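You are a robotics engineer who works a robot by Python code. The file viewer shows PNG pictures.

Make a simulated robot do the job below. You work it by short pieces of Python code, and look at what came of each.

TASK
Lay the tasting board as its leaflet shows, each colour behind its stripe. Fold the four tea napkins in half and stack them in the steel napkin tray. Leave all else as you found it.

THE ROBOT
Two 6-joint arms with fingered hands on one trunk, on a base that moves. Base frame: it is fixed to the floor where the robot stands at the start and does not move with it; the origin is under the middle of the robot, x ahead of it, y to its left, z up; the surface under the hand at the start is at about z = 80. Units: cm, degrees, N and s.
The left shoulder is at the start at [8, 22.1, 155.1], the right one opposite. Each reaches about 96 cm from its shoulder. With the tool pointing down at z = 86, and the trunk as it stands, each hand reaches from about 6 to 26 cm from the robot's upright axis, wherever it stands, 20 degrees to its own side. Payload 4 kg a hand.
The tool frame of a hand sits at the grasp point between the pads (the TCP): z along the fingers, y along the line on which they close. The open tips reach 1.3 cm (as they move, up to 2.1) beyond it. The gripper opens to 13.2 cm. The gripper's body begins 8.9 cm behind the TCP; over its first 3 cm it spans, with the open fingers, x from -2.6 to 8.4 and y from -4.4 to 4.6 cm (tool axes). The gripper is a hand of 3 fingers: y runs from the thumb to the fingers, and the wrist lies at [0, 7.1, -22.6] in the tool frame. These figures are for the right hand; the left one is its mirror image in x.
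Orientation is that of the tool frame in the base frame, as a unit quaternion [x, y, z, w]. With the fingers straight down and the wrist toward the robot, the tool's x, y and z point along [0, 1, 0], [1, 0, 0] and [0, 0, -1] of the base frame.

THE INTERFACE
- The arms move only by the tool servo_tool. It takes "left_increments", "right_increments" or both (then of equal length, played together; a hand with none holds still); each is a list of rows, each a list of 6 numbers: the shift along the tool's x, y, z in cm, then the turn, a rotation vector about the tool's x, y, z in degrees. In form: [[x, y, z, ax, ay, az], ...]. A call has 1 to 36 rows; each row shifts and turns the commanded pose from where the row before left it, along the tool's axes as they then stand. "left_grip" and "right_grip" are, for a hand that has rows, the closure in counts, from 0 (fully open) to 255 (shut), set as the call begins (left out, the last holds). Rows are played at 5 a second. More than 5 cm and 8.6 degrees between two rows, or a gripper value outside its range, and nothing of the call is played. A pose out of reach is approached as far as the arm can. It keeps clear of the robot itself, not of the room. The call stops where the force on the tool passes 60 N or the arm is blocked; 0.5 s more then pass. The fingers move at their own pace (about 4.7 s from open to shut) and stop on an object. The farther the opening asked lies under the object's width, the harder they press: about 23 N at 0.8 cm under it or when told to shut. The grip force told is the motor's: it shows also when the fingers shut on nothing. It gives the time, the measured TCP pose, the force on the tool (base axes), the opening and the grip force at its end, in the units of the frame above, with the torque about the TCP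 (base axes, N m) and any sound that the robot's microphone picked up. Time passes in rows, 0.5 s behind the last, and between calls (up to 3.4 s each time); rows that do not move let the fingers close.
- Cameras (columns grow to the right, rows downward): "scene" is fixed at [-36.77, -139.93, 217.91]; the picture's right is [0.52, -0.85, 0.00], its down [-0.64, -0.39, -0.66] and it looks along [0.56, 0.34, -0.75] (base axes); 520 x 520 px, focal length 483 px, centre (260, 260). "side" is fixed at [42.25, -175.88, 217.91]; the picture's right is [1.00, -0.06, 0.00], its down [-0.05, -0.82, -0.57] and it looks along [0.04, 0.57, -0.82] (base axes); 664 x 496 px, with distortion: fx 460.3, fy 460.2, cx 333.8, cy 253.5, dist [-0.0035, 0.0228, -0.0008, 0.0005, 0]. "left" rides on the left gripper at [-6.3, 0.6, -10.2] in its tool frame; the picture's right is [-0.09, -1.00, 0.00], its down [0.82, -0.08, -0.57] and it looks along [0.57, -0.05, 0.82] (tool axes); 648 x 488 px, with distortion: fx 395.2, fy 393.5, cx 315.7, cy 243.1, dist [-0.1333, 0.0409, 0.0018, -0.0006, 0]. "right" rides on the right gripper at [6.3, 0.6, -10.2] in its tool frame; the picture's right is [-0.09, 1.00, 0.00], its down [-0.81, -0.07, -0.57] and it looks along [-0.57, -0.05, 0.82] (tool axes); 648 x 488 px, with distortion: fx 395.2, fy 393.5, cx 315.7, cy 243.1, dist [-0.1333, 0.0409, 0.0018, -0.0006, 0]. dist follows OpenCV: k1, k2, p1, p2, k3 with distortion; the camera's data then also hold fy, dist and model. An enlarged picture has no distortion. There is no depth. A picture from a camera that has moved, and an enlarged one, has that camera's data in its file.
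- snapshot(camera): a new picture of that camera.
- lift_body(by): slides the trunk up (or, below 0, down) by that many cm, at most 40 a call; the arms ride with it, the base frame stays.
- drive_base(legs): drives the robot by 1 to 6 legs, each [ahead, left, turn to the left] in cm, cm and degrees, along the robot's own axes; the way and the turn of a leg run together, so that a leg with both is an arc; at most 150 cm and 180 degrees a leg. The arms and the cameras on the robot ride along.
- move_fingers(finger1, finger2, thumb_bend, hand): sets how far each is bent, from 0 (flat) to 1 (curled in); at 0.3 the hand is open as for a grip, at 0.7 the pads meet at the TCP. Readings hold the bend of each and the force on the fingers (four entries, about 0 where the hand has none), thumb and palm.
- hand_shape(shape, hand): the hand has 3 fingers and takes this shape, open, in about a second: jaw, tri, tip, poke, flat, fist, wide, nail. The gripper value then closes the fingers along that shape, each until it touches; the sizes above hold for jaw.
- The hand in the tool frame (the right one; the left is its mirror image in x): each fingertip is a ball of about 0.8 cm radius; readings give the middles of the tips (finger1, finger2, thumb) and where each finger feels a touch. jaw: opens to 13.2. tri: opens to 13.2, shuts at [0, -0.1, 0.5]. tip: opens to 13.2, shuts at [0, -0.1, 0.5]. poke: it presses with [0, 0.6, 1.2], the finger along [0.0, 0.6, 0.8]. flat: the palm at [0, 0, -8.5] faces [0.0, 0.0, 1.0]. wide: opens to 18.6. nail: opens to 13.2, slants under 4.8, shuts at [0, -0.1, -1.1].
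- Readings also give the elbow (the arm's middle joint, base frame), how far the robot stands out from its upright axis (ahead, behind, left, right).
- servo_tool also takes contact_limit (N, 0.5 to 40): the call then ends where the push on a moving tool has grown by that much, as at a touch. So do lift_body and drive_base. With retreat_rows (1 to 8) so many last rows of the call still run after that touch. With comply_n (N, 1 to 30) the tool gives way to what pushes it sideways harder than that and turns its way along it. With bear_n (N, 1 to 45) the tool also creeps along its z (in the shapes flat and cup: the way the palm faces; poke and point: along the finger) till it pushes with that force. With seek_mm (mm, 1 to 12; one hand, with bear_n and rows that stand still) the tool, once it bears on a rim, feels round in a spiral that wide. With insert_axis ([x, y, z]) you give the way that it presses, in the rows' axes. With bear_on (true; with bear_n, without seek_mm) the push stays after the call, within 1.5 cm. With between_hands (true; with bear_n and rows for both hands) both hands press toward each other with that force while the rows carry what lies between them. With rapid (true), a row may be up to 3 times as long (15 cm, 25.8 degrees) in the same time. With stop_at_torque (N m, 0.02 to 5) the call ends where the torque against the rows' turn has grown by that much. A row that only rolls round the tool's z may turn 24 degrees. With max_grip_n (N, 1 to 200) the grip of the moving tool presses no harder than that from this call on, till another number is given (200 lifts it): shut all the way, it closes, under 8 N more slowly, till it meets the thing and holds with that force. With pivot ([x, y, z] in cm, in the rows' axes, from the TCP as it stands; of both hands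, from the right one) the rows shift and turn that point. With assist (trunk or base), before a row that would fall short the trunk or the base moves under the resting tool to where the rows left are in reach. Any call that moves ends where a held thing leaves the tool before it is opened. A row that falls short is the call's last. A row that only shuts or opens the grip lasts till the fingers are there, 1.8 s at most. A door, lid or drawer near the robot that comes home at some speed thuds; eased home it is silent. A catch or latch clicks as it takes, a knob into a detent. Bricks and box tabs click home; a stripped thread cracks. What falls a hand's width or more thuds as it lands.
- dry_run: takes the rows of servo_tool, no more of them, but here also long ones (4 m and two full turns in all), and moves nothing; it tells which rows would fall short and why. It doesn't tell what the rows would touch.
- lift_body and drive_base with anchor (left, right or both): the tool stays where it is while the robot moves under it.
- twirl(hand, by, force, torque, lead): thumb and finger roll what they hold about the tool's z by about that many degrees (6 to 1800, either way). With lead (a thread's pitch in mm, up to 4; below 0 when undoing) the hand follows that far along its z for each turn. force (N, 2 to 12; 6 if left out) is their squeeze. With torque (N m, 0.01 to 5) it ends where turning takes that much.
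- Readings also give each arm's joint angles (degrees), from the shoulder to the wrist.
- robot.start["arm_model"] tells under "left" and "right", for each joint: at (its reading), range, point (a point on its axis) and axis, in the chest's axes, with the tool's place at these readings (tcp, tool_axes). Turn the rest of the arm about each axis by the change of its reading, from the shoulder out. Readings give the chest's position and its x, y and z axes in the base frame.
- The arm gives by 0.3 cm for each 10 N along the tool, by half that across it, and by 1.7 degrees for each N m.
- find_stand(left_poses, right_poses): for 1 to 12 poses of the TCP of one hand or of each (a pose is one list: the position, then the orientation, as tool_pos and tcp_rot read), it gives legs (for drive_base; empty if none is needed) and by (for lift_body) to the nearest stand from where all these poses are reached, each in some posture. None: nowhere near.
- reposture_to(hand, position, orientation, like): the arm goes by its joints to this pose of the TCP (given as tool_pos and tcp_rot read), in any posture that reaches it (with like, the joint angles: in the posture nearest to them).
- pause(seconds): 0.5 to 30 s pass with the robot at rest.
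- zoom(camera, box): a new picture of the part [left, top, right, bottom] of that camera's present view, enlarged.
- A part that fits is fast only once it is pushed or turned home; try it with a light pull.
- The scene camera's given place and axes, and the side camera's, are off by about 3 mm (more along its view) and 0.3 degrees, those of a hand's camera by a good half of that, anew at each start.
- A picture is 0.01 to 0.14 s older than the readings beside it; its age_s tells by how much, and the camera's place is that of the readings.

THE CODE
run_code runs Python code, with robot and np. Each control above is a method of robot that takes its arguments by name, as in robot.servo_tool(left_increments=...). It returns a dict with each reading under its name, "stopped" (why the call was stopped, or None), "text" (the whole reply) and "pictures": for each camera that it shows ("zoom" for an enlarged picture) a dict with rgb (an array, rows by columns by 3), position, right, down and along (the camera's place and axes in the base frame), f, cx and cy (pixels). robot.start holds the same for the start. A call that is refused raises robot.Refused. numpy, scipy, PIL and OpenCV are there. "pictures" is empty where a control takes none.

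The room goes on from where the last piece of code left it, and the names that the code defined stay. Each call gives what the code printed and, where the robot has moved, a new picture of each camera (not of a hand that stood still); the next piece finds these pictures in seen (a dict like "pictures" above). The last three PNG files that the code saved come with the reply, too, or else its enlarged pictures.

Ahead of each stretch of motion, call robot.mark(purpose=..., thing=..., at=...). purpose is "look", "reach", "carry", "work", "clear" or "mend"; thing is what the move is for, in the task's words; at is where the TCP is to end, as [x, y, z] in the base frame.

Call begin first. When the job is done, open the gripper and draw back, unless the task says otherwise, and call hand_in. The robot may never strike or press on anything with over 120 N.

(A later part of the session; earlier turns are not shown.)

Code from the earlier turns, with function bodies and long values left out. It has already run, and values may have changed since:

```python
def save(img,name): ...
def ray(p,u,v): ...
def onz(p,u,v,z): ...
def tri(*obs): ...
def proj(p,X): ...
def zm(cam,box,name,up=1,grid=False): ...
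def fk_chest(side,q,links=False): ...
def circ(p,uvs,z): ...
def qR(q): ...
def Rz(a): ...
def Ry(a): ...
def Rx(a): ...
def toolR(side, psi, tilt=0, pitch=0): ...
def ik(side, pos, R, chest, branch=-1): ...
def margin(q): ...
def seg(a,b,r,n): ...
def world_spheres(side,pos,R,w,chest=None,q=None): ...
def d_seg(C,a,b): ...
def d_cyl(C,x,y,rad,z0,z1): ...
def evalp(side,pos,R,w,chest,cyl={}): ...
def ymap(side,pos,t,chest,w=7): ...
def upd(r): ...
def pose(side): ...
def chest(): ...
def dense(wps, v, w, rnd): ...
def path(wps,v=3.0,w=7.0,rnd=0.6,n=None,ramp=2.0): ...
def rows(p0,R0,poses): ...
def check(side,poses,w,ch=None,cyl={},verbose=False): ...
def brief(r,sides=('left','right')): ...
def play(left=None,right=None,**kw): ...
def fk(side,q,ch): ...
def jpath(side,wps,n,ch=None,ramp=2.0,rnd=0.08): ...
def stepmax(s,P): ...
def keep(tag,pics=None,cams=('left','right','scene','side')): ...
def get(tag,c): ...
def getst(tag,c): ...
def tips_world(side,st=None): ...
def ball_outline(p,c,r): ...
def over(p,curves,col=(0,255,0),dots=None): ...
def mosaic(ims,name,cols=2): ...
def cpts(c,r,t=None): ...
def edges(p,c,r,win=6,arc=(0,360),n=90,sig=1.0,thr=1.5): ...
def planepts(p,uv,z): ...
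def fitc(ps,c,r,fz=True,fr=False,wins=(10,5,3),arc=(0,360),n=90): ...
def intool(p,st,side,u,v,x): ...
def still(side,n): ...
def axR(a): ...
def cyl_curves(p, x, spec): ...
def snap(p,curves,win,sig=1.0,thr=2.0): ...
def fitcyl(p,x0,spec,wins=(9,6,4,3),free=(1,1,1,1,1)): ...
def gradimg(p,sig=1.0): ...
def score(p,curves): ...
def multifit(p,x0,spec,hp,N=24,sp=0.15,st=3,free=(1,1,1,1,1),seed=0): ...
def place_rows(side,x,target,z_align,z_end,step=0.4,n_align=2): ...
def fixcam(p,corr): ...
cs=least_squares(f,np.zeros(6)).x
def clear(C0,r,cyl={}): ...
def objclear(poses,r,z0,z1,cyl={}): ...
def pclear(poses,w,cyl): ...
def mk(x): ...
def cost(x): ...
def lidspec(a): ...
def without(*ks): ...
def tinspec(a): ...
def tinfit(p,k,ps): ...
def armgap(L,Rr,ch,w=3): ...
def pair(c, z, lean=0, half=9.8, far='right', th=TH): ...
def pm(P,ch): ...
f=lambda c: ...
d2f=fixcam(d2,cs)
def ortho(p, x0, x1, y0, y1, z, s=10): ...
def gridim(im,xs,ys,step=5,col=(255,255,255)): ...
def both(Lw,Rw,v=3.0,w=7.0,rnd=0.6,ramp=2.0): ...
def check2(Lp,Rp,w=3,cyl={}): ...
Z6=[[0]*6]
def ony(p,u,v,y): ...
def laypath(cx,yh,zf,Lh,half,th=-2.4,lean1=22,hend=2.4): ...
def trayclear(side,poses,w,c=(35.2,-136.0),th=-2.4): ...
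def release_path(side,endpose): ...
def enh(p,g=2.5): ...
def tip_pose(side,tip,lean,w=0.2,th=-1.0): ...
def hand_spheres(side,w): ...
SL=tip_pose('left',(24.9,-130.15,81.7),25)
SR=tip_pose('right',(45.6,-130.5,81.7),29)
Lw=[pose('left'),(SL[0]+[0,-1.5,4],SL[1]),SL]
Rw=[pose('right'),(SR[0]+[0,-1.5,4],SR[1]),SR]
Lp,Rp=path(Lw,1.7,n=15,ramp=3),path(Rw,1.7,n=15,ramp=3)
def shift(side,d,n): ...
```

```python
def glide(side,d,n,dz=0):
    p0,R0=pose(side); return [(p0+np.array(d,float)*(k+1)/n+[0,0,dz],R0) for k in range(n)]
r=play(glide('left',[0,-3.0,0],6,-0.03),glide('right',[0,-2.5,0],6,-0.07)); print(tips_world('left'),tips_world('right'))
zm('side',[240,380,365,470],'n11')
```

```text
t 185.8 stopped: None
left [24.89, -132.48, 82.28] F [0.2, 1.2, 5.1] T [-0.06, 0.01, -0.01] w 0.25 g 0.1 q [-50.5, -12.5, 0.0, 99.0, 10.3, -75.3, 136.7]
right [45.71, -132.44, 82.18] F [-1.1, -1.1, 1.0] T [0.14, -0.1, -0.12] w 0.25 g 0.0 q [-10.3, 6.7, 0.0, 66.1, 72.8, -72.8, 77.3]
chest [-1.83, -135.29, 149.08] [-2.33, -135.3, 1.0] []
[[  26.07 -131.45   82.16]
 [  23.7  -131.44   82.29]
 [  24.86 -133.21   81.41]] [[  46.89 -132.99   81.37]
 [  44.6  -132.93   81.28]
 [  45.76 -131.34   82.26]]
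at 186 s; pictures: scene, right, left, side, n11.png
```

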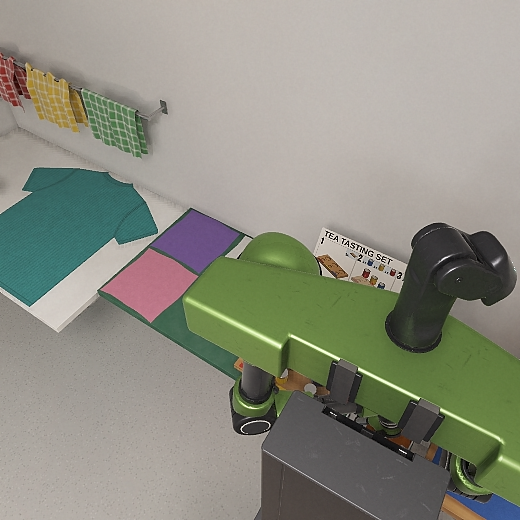

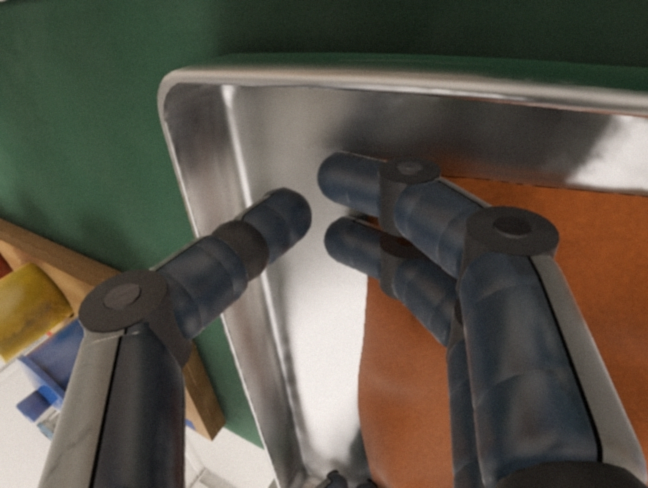

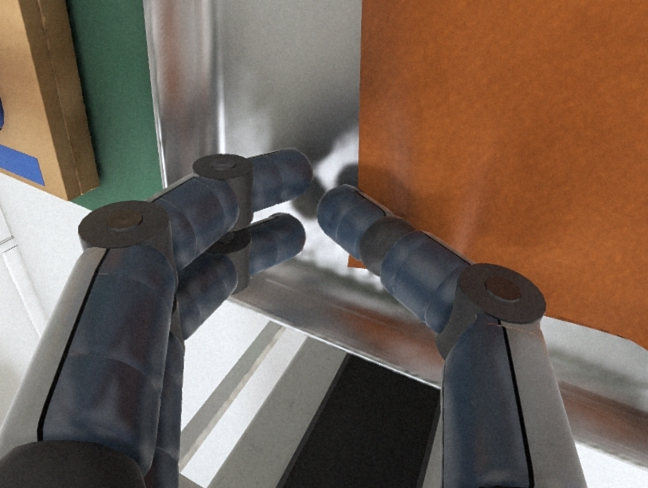

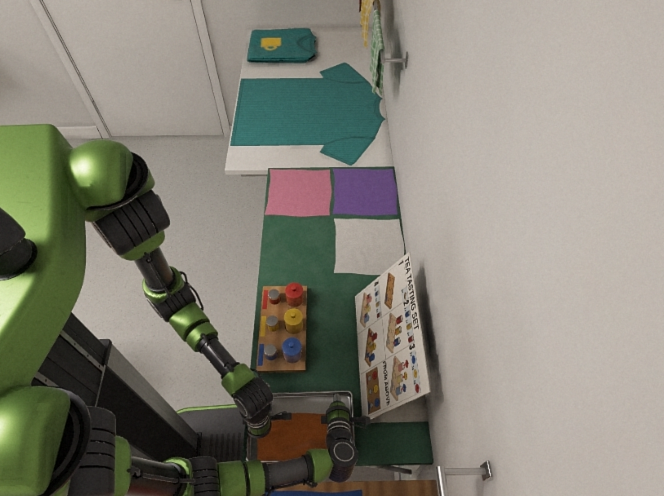

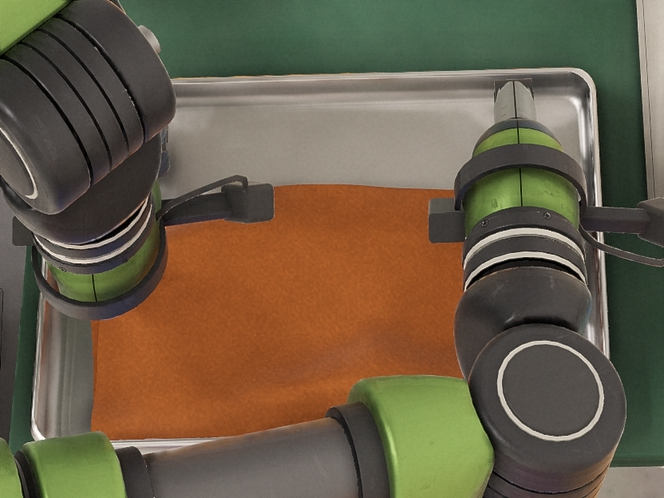

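```python
keep('o_push1')
E=pair((35.25,-133.5),95.5,0,9.7,th=-3.5)
pL0,RL0=pose('left'); pR0,RR0=pose('right')
Lp,Rp=both([(pL0,RL0),(pL0+[0,0.3,3],RL0),E[0]],[(pR0,RR0),(pR0+[0,0.3,3],RR0),E[1]],v=2.4,rnd=0.5,ramp=1.5)
check2(Lp,Rp,4)
robot.mark(purpose='clear',thing='orange tea napkin',at=[35.25,-133.5,95.5])
r=play(Lp[:2],Rp[:2]) if False else None
# fingers only start to spread once the rows have lifted them: the first row already rises
Lp[0]=(pL0+[0,0.15,1.3],RL0); Rp[0]=(pR0+[0,0.15,1.3],RR0)
r=play(Lp,Rp)
keep('o_done2')
ims=[]
for p in (seen['right'],seen['left']):
    im,xs,ys=ortho(p,19,52,-148,-124,80.6,s=18); ims.append(gridim(im,xs,ys,step=2))
mosaic(ims,'m.png')
```

```text
left 8 rows; joint margin 21.0 at 7; clearance 22.4 (leaf) at 0; max dq 5
right 8 rows; joint margin 28.6 at 7; clearance 4.2 (leaf) at 0; max dq 8
arm gap 5.7 (np.float64(1.99), np.float64(4.86)) (np.float64(2.03), np.float64(5.63))
t 188.7 stopped: None
left [25.57, -132.99, 95.38] F [0.0, 0.4, 0.3] T [-0.06, 0.01, 0.0] w 0.19 g 0.1 q [-33.4, -21.0, 0.0, 126.2, 34.2, -84.5, 122.2]
right [44.88, -134.14, 95.44] F [0.1, -0.1, 0.1] T [0.01, 0.04, 0.01] w 0.25 g 0.1 q [-21.9, 5.5, 0.0, 100.7, 35.4, -86.6, 120.6]
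chest [-1.83, -135.26, 149.08] [-2.33, -135.3, 1.0] []
at 189 s; pictures: scene, right, left, side, m.png
```

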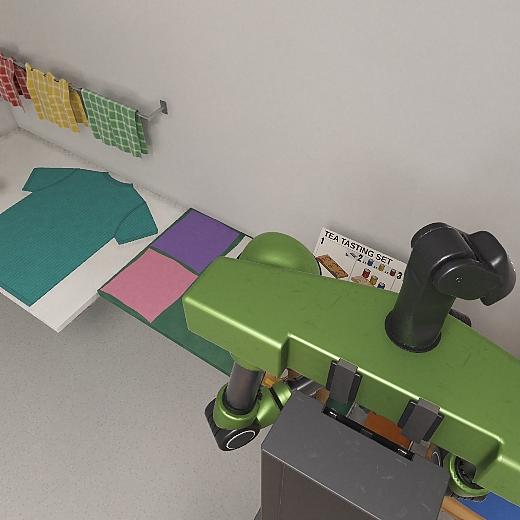

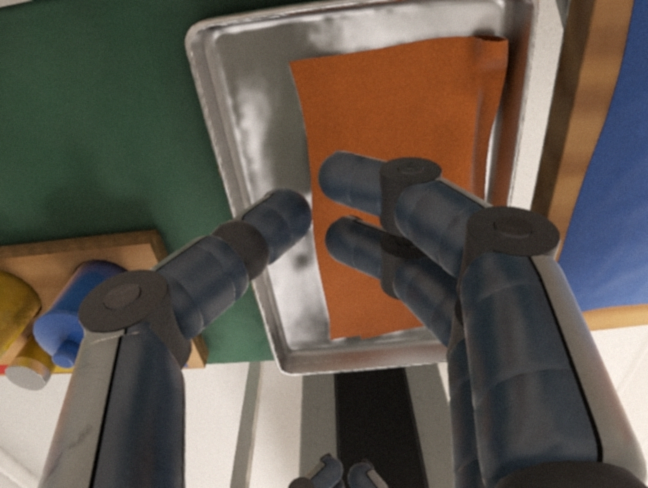

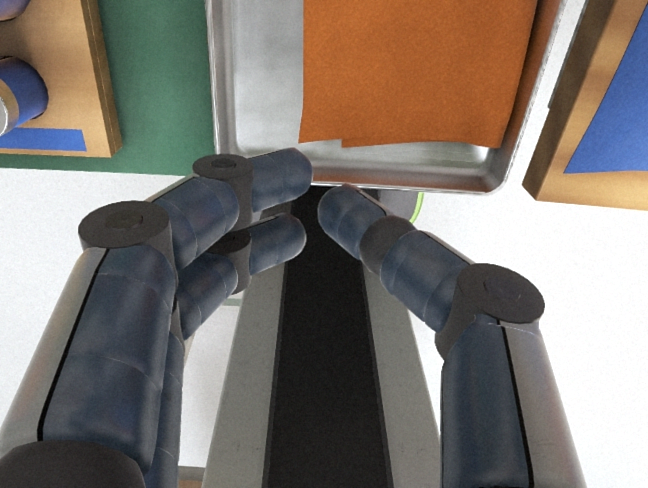

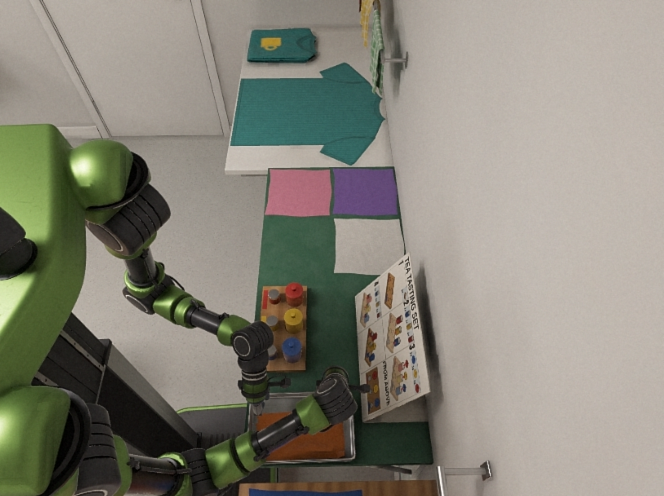

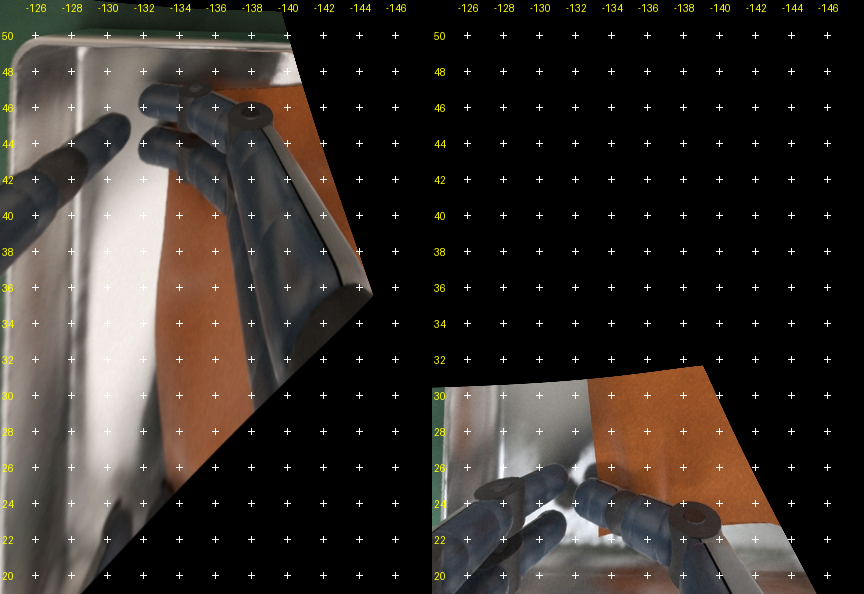

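```python
keep('o_done2')
ims=[]
for p in (seen['right'],seen['left']):
    im,xs,ys=ortho(p,19,52,-148,-124,80.6,s=18); ims.append(gridim(im,xs,ys,step=2))
mosaic(ims,'m.png')
a=zm('right',[270,10,550,220],'n12'); b=zm('left',[280,0,560,200],'n13')
```

```text
at 189 s; pictures: m.png, n12.png, n13.png
```

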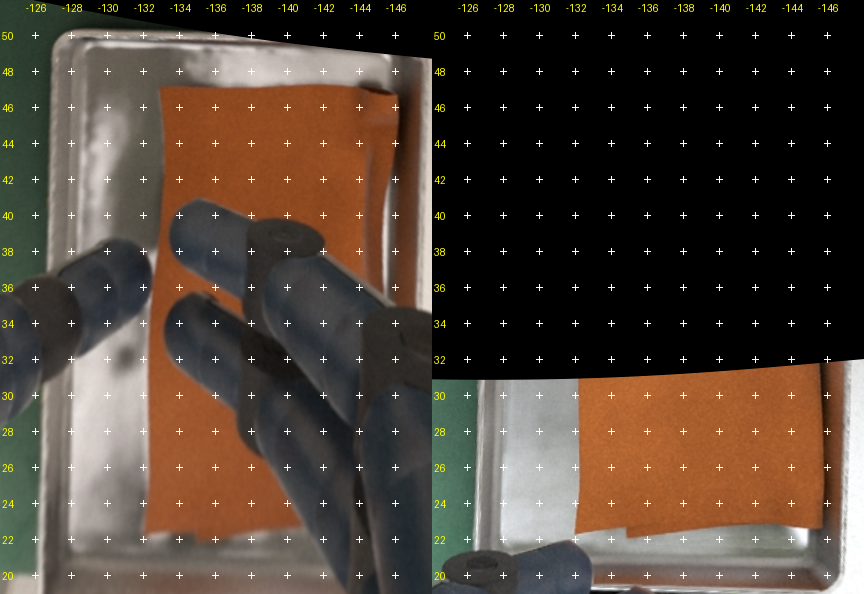

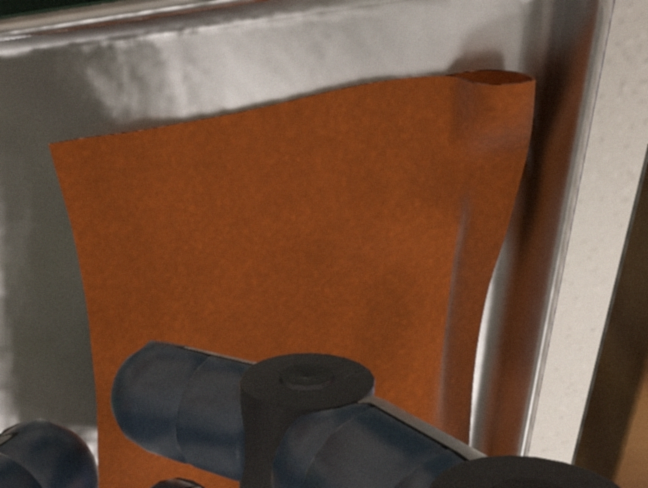

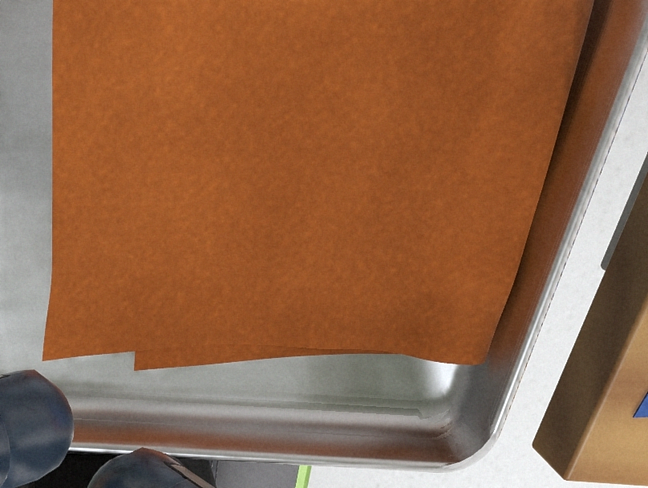

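```python
robot.mark(purpose='reach',thing='white tea napkin',at=[51.4,-71.7,81.5])
r=upd(robot.drive_base(legs=[[11,62,0]])); brief(r)
```

```text
t 192.5 stopped: None
left [35.34, -72.12, 95.38] F [-0.2, 0.1, 0.2] T [-0.01, -0.02, 0.03] w 0.19 g 0.0 q [-33.1, -21.3, 0.0, 126.3, 34.6, -84.1, 121.6]
right [54.66, -73.17, 95.48] F [1.4, 0.0, 0.0] T [-0.01, 0.23, 0.05] w 0.25 g 0.0 q [-21.9, 5.5, 0.0, 100.8, 35.4, -86.6, 120.6]
chest [7.93, -74.64, 149.08] [7.72, -74.29, 1.2] []
at 192 s; pictures: scene, right, left, side
```

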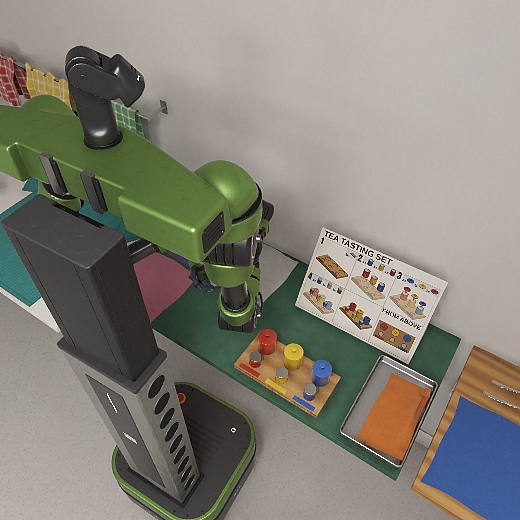

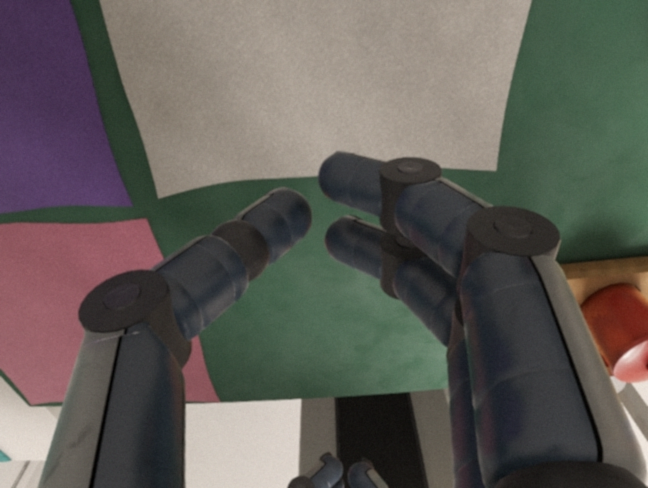

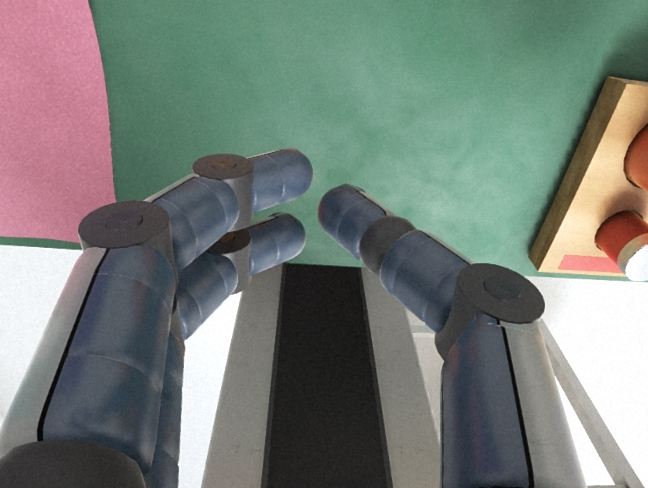

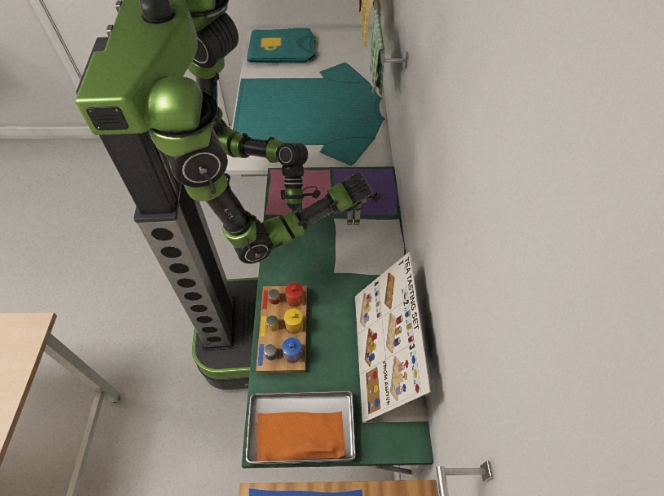

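```python
keep('w_hov')
pr_=seen['right']
nl,nr=onz(pr_,158,198,80.35),onz(pr_,497,171,80.35); print(nl,nr,np.linalg.norm(nl-nr),'W: (49.25,-60.5) (47.8,-85.3)')
print('pink fr',onz(pr_,146,219,80.35),'W (47.75,-58.7)')
a=zm('scene',[325,345,445,475],'t1'); b=zm('side',[235,375,375,475],'t2')
for u,v in [(85,91),(549,83),(562,398),(60,402)]: print(onz(d2f,u,v,83))
im,xs,ys=ortho(pr_,44,62,-90,-56,80.35,s=18); gridim(im,xs,ys,step=2).save('m.png')
```

```text
[ 49.07 -60.41  80.35] [ 47.63 -85.24  80.35] 24.870446653284034 W: (49.25,-60.5) (47.8,-85.3)
pink fr [ 47.46 -58.76  80.35] W (47.75,-58.7)
[  21.36 -127.07   83.  ]
[  50.17 -128.35   83.  ]
[  49.41 -146.62   83.  ]
[  20.63 -145.06   83.  ]
at 192 s; pictures: t1.png, t2.png, m.png
```

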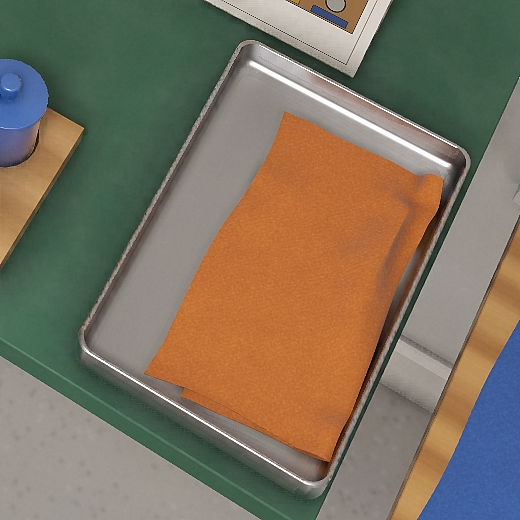

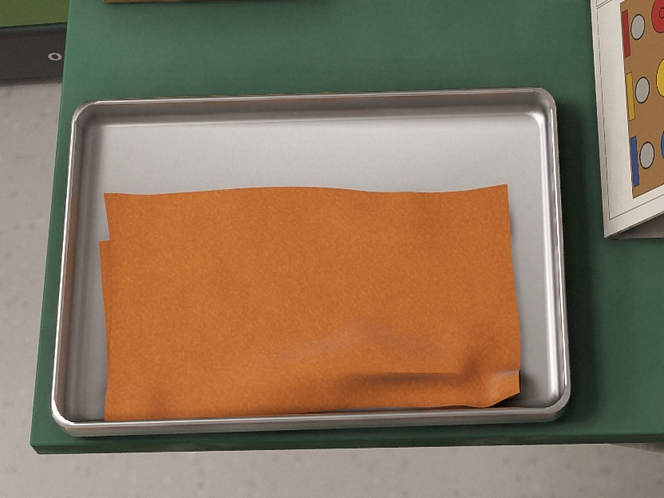

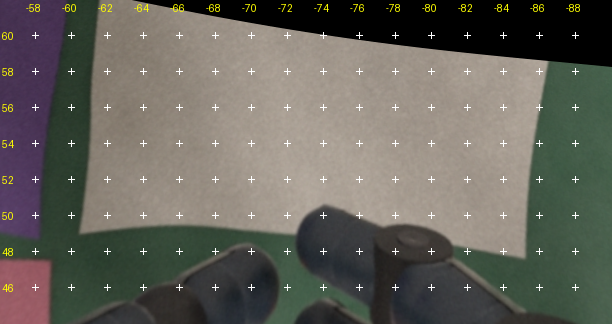

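```python
OFF=np.array([0.05,3.08,-0.3])
GL=(np.array([51.5,-71.85,81.85]),toolR('left',90-3.6,0,-0.7)); WR=(np.array([63.5,-72.8,99.5]),toolR('right',-90-3.6,0,-0.7))
pL0,RL0=pose('left'); pR0,RR0=pose('right')
Lw=[(pL0,RL0),(GL[0]+[-2,0,6],GL[1]),(GL[0]+[0,0,3],GL[1]),GL]; Rw=[(pR0,RR0),(WR[0]+[-0.5,0,0],WR[1]),WR]
Lp=path(Lw,2.2,n=14); Rp=path(Rw,2.2,n=8); Rp=Rp+[Rp[-1]]*6
check2(Lp,Rp,6.5)
d=robot.dry_run(left_increments=rows(*pose('left'),Lp),right_increments=rows(*pose('right'),Rp)); print(d['text'][:300])
if 'every row is in reach' in d['text']:
    r=play(Lp,Rp,left_grip=129,right_grip=129)
    r=upd(robot.servo_tool(left_increments=Z6*4,bear_n=7)); brief(r,['left']); print(tips_world('left'))
```

```text
left 14 rows; joint margin 22.0 at 0; clearance 14.3 (wall) at 13; max dq 4
right 14 rows; joint margin 25.1 at 7; clearance 2.3 (wall) at 7; max dq 2
arm gap 4.2 (np.float64(1.89), np.float64(0.11)) (np.float64(1.63), np.float64(0.17))
every row is in reach
left fingertips at the last pose, as now bent (base frame): [[52.8, -70.9, 81.3], [50.4, -70.7, 81.4], [51.5, -72.7, 81.4]]
right fingertips at the last pose, as now bent (base frame): [[64.7, -73.7, 99.0], [62.3, -73.6, 99.0], [63.6, -71.7, 99.1]]
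t 195.6 stopped: None
left [51.61, -71.66, 81.83] F [0.5, 0.4, 0.9] T [-0.03, 0.08, 0.01] w 6.51 g 0.1 q [-20.4, 1.8, 0.0, 82.6, 39.0, -75.8, 98.5]
right [63.51, -72.68, 99.49] F [0.5, -0.2, -0.1] T [0.03, 0.07, 0.02] w 6.48 g 0.0 q [-18.7, 19.1, 0.0, 89.6, 35.5, -90.4, 119.3]
chest [8.13, -74.42, 149.08] [7.73, -74.26, 1.2] []
t 196.7 stopped: None
left [51.58, -71.68, 81.43] F [-1.3, 0.5, 9.7] T [-0.06, -0.05, 0.01] w 6.48 g 0.0 q [-20.4, 1.9, 0.0, 81.6, 39.1, -75.0, 97.9]
chest [8.0, -74.42, 149.1] [7.73, -74.26, 1.2] []
[[ 53.04 -67.63  81.03]
 [ 50.67 -67.49  80.99]
 [ 51.34 -75.87  80.97]]
at 197 s; pictures: scene, right, left, side
```

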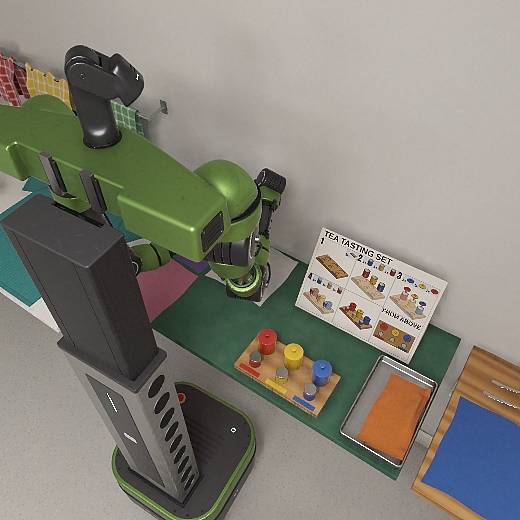

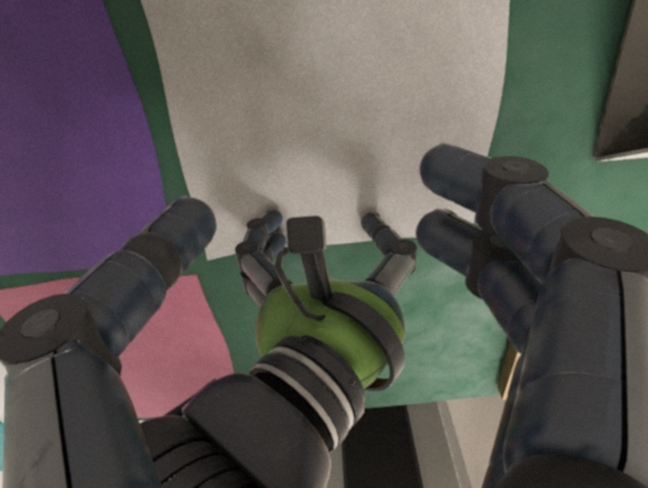

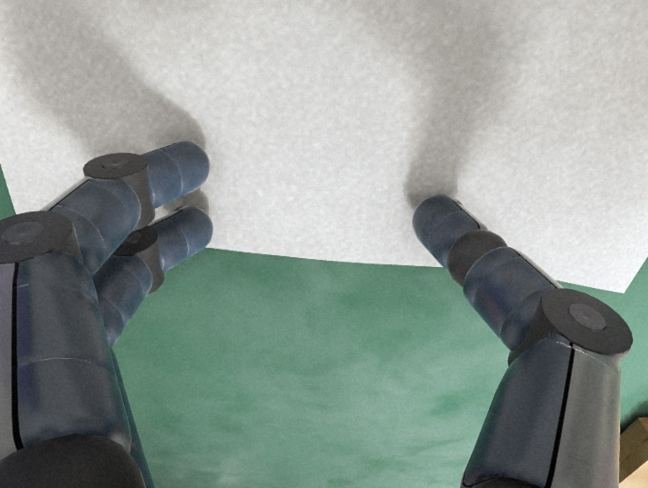

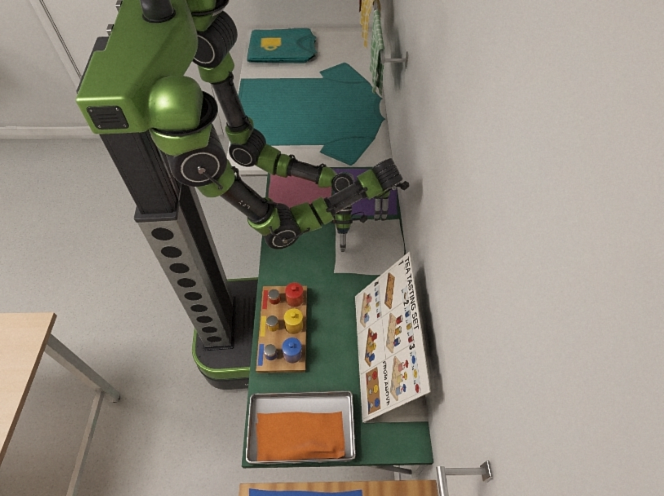

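```python
keep('w_press')
robot.mark(purpose='work',thing='white tea napkin',at=[51.6,-71.7,81.4])
r=upd(robot.servo_tool(left_increments=Z6*6,left_grip=255,bear_n=7)); brief(r,['left']); print(r['left_fingertips'])
if r['left_grip_force']<10:
    r=upd(robot.servo_tool(left_increments=Z6*2,left_grip=255)); brief(r,['left']); print(r['left_fingertips'])
def snapo(cam,x0,x1,y0,y1,z=80.3,s=18,step=2):
    p=robot.snapshot(camera=cam)['pictures'][cam]; im,xs,ys=ortho(p,x0,x1,y0,y1,z,s=s); return gridim(im,xs,ys,step=step)
mosaic([snapo('right',46,70,-88,-58),snapo('left',46,70,-88,-58)],'m.png')
```

```text
t 201.1 stopped: None
left [51.67, -71.77, 81.17] F [0.6, -0.1, 9.6] T [-0.1, 0.02, 0.0] w 0.9 g 22.8 q [-20.4, 2.2, 0.0, 80.9, 39.3, -74.6, 97.5]
chest [8.03, -74.43, 149.09] [7.73, -74.26, 1.2] []
[[-1.2, -0.18, 0.25], [1.27, 0.0, 0.06], [-0.1, -0.98, -0.11]]
at 201 s; pictures: scene, left, side, m.png
```

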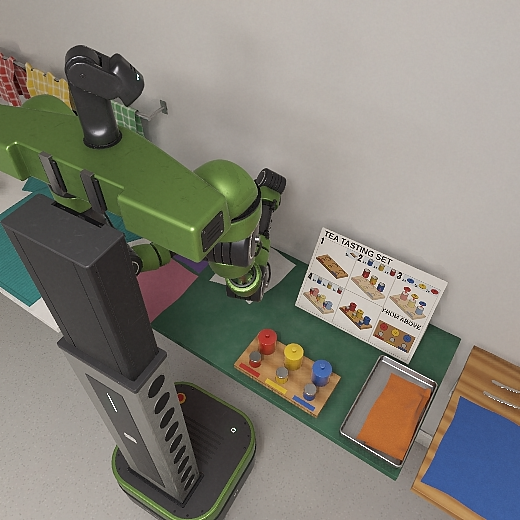

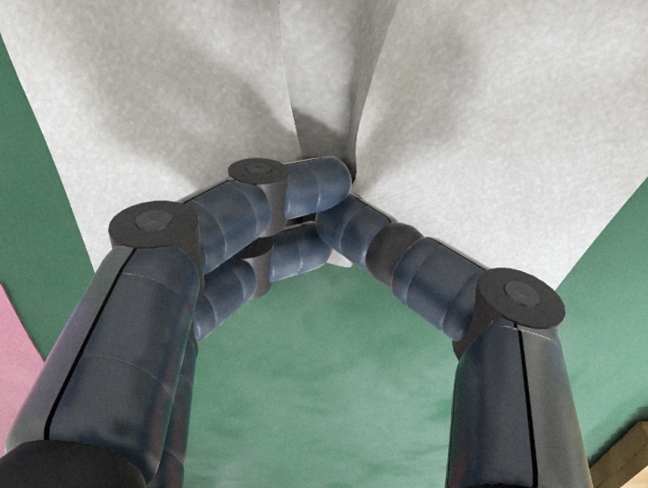

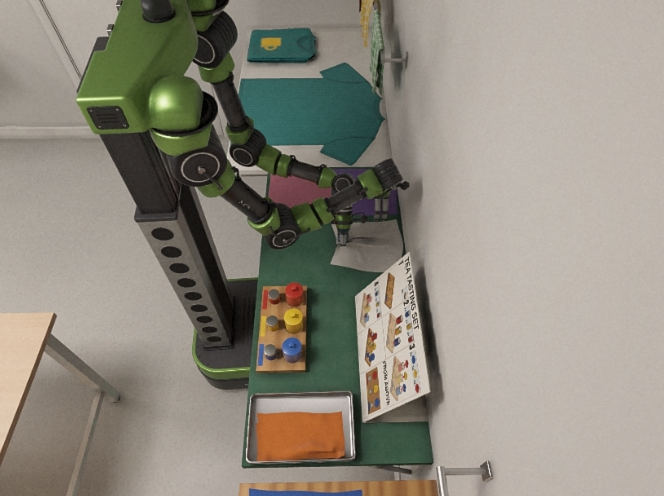

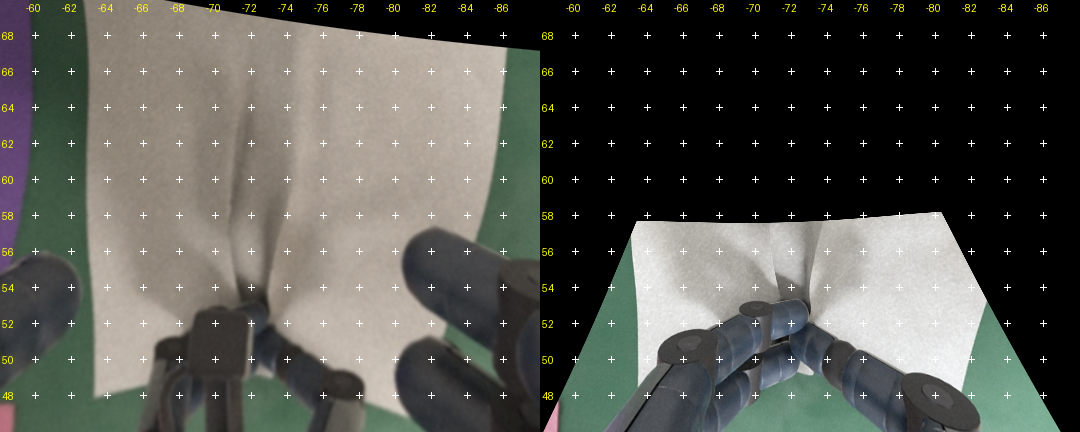

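```python
keep('w_pinch',{'left':robot.snapshot(camera='left')['pictures']['left'],'right':robot.snapshot(camera='right')['pictures']['right']})
zm('left',[220,0,460,290],'n12'); zm('right',[180,0,460,280],'n13'); zm('side',[320,210,410,280],'n14')
```

```text
at 201 s; pictures: n12.png, n13.png, n14.png
```

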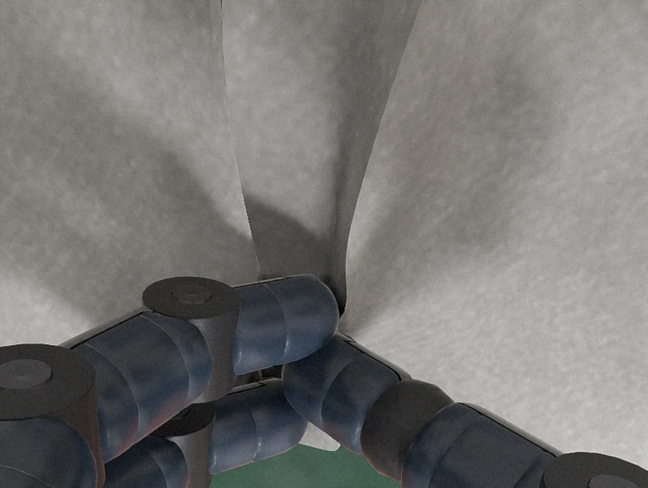

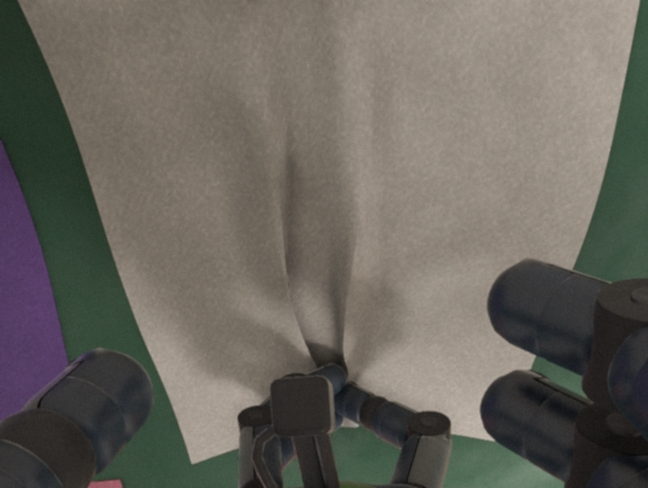

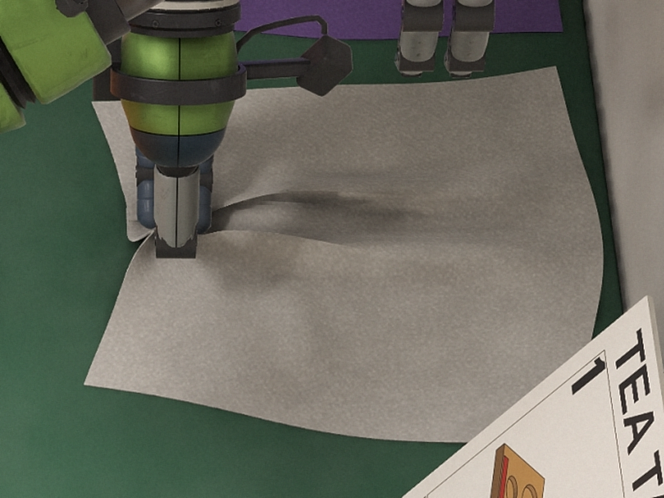

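```python
pL0,RL0=pose('left'); u=Rz(-3.6)@[1,0,0]
Lp=path([(pL0,RL0),(pL0+[0,0,0.9]-0.3*u,RL0),(pL0+[0,0,0.9]-7.3*u,RL0)],v=1.3,rnd=0.4)
robot.mark(purpose='work',thing='white tea napkin',at=(pL0+[0,0,0.9]-7.3*u).tolist())
r=play(left=Lp); print(r['left_fingertips'])
mosaic([snapo('right',38,70,-88,-58),snapo('left',38,70,-88,-58)],'m.png')
zm('left',[220,0,460,290],'n12'); zm('side',[300,210,410,280],'n14')
```

```text
t 203.4 stopped: None
left [44.25, -71.27, 81.74] F [0.7, 0.7, 0.4] T [-0.08, 0.08, 0.0] w 0.12 g 23.3 q [-24.1, -8.9, 0.0, 93.5, 38.4, -73.6, 101.7]
chest [8.08, -74.41, 149.08] [7.73, -74.26, 1.2] []
[[-1.2, -0.45, 0.25], [1.21, -0.39, 0.22], [0.02, -0.7, 0.01]]
at 203 s; pictures: scene, left, side, m.png, n12.png, n14.png
```

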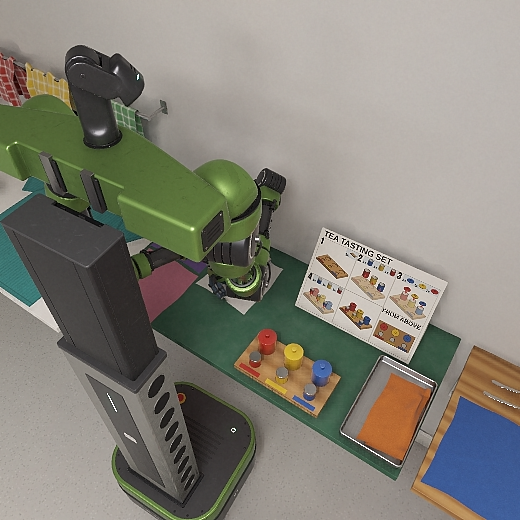

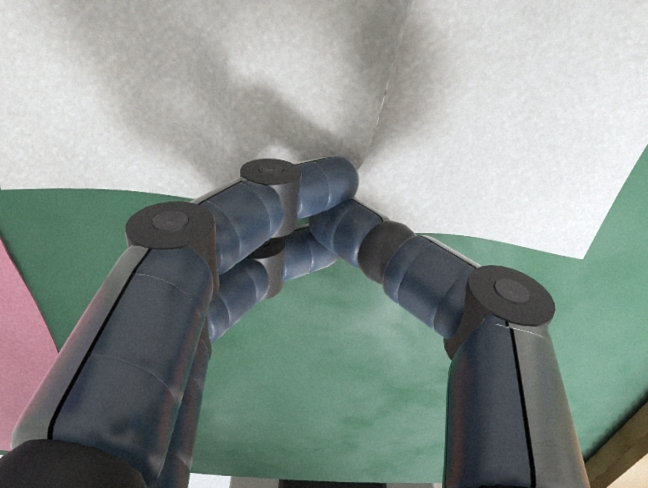

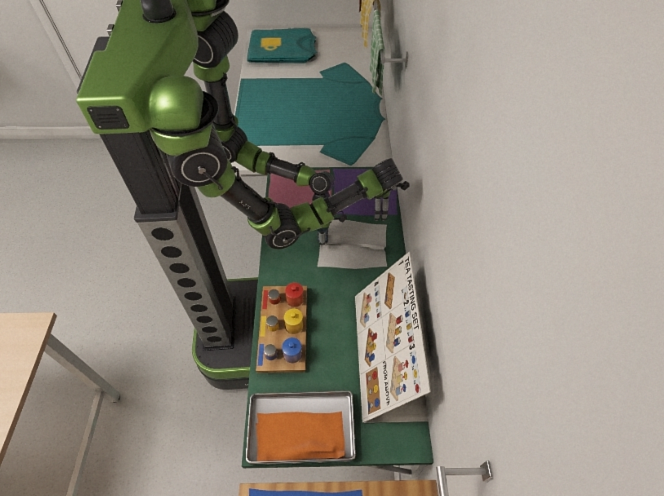

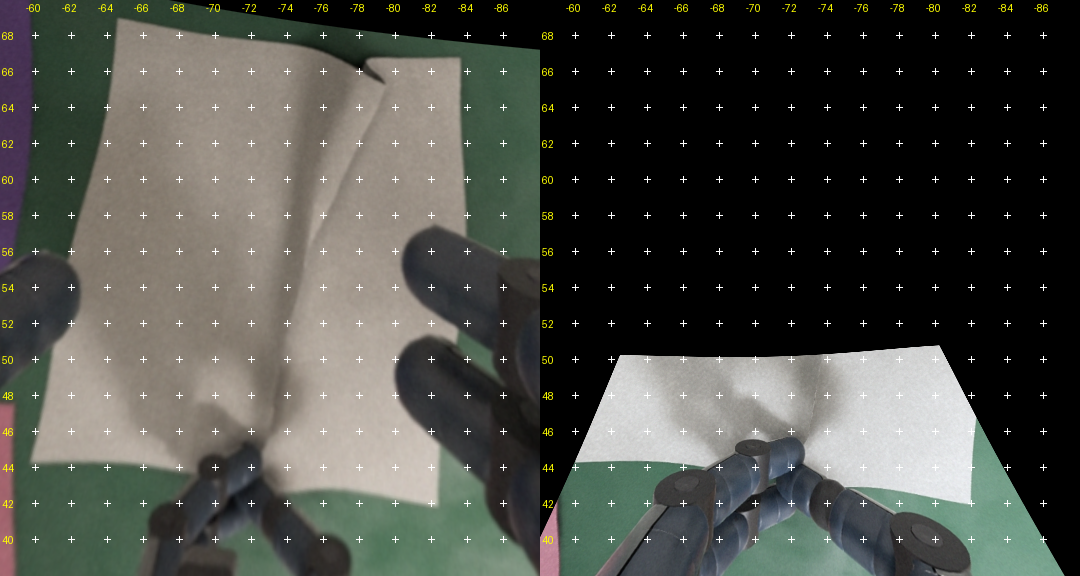

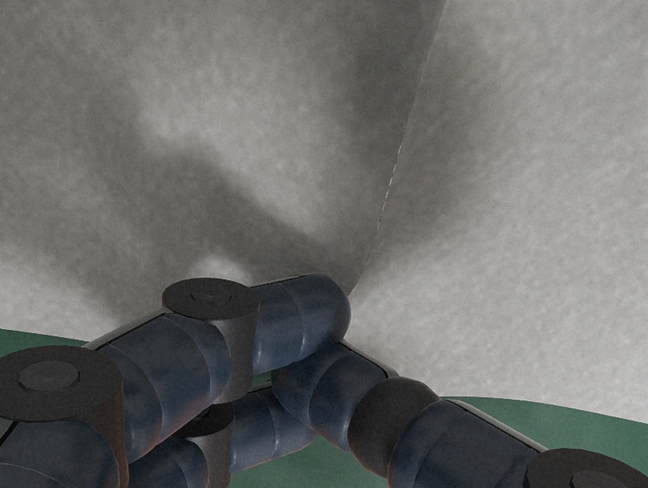

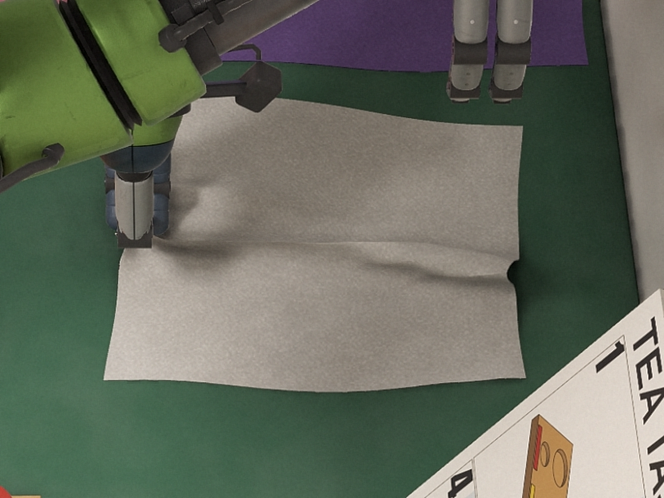

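```python
keep('w_drag',{'left':robot.snapshot(camera='left')['pictures']['left'],'right':robot.snapshot(camera='right')['pictures']['right']})
GR=(np.array([64.3,-77.1,81.85]),toolR('right',-90-3.6,0,-0.7))
Rp=path([pose('right'),(GR[0]+[0,0,5],GR[1]),GR],v=2.4)
check('right',Rp,6.5); check('right',[GR],12); print(min(armgap(pose('left'),b,chest(),6.5) for b in Rp))
robot.mark(purpose='mend',thing='white tea napkin',at=GR[0].tolist())
r=play(right=Rp)
r=upd(robot.servo_tool(right_increments=Z6*4,bear_n=6)); brief(r,['right']); print(tips_world('right'))
r=upd(robot.servo_tool(right_increments=Z6*4,right_grip=20,bear_n=6)); brief(r,['right']); print(tips_world('right'))
def sideo(x0,x1,y0,y1,off,box=[290,195,420,292],z=80.2,s=18):
    p=fixcam(robot.zoom(camera='side',box=box)['pictures']['zoom'],cs); p['position']=p['position']+[off[0],off[1],0]
    im,xs,ys=ortho(p,x0,x1,y0,y1,z,s=s); return gridim(im,xs,ys,step=2)
mosaic([snapo('right',38,72,-90,-56),sideo(38,72,-90,-56,(-0.2,0.03))],'m.png')
```

```text
right 10 rows; joint margin 25.5 at 0; clearance 1.4 (wall) at 9; max dq 5
right 1 rows; joint margin 37.5 at 0; clearance 1.4 (wall) at 0; max dq 0
7.805306239837087
t 205.8 stopped: None
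right [64.23, -77.05, 81.85] F [0.6, 0.4, 0.4] T [-0.05, 0.1, 0.04] w 6.48 g 0.1 q [-13.6, 19.8, 0.0, 58.9, 39.8, -69.6, 97.2]
chest [8.09, -74.43, 149.08] [7.73, -74.26, 1.2] []
t 206.8 stopped: None
right [64.21, -77.09, 81.44] F [-0.7, -0.9, 7.1] T [0.19, 0.08, 0.07] w 6.48 g 0.1 q [-13.5, 20.1, 0.0, 57.4, 40.4, -68.9, 96.2]
chest [7.95, -74.44, 149.1] [7.73, -74.26, 1.2] []
[[ 65.19 -81.2   81.02]
 [ 62.74 -81.04  80.92]
 [ 64.51 -72.95  81.02]]
t 209.1 stopped: None
right [64.31, -76.96, 81.33] F [0.1, 0.4, 5.4] T [0.14, 0.05, 0.03] w 11.93 g 1.1 q [-13.6, 20.3, 0.0, 57.0, 40.4, -68.6, 96.2]
chest [8.02, -74.41, 149.07] [7.73, -74.26, 1.2] []
[[ 65.11 -83.64  80.78]
 [ 62.71 -83.37  80.81]
 [ 64.8  -70.    80.84]]
at 209 s; pictures: scene, right, side, m.png
```

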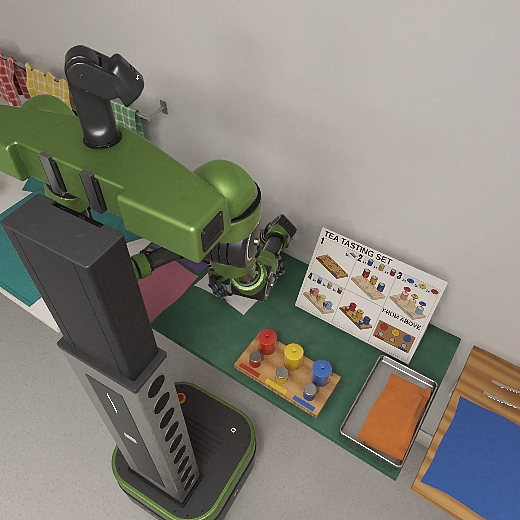

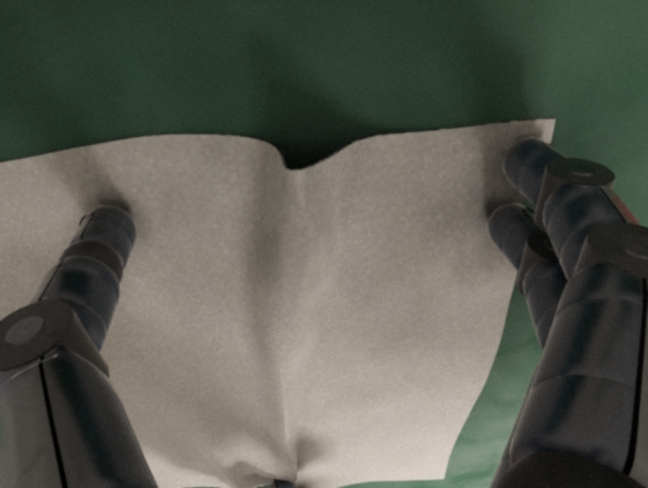

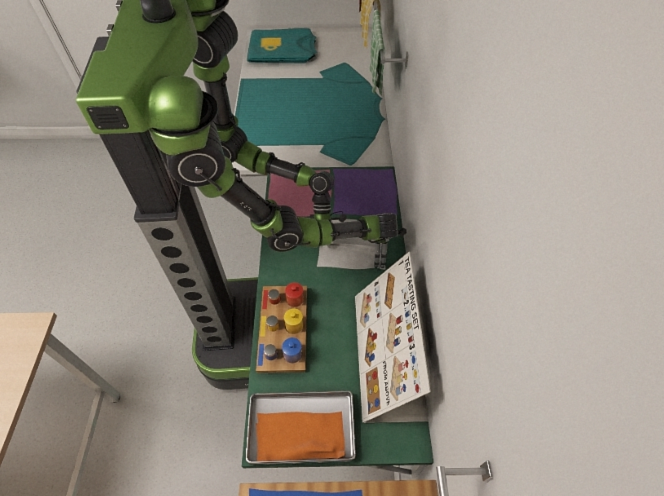

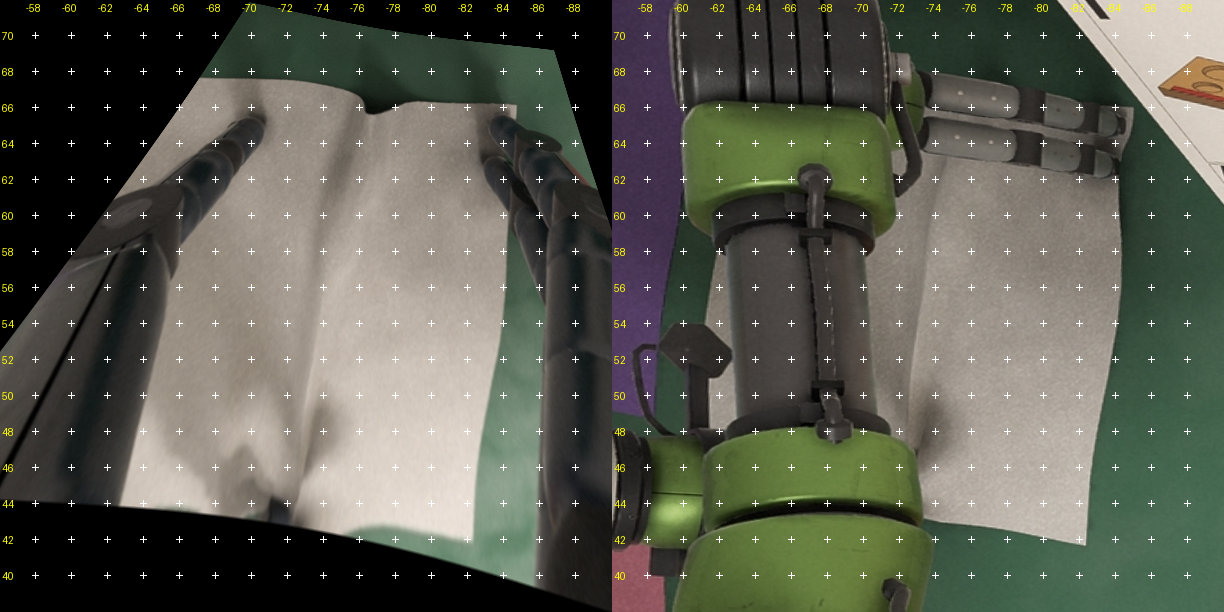

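```python
keep('w_spread')
pL0,RL0=pose('left'); pR0,RR0=pose('right')
TL=(np.array([45.8,-72.6,83.4]),toolR('left',90-6,0,-0.7)); TR=(np.array([64.3,-74.3,83.8]),toolR('right',-90-6,0,-0.7))
Lp=still('left',3)+path([(pL0,RL0),(pL0+[0,0,1.6],RL0),TL],v=1.0,rnd=0.4,n=11)
Rp=[(pR0+[0,0,1.3],RR0)]+path([(pR0+[0,0,1.3],RR0),(pR0+[0,0.3,2.5],RR0),TR],v=1.0,rnd=0.4,n=13,ramp=1)
check2(Lp,Rp,6)
r=play(Lp,Rp,left_grip=179,right_grip=179)
mosaic([snapo('right',38,72,-90,-56),snapo('left',38,72,-90,-56),sideo(38,72,-90,-56,(-0.2,0.03))],'m.png',cols=3)
```

```text
left 14 rows; joint margin 38.3 at 13; clearance 19.3 (leaf) at 13; max dq 1
right 14 rows; joint margin 39.2 at 0; clearance 1.3 (wall) at 0; max dq 1
arm gap 4.9 (np.float64(0.41), np.float64(0.46)) (np.float64(1.3), np.float64(0.3))
t 209.9 stopped: stopped in row 3 (right hand): the held thing left the tool; the commanded pose is now the measured one
left [44.22, -71.28, 81.75] F [0.4, 0.4, 0.6] T [-0.01, 0.07, 0.0] w 3.56 g 0.0 q [-24.1, -8.9, 0.0, 93.6, 38.5, -73.7, 101.7]
right [64.21, -77.02, 82.72] F [0.9, -0.2, 0.0] T [0.04, 0.14, 0.03] w 9.08 g 0.0 q [-13.7, 19.2, 0.0, 61.1, 39.4, -70.9, 98.4]
chest [8.07, -74.42, 149.08] [7.73, -74.26, 1.2] []
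at 211 s; pictures: scene, right, left, side, m.png
```

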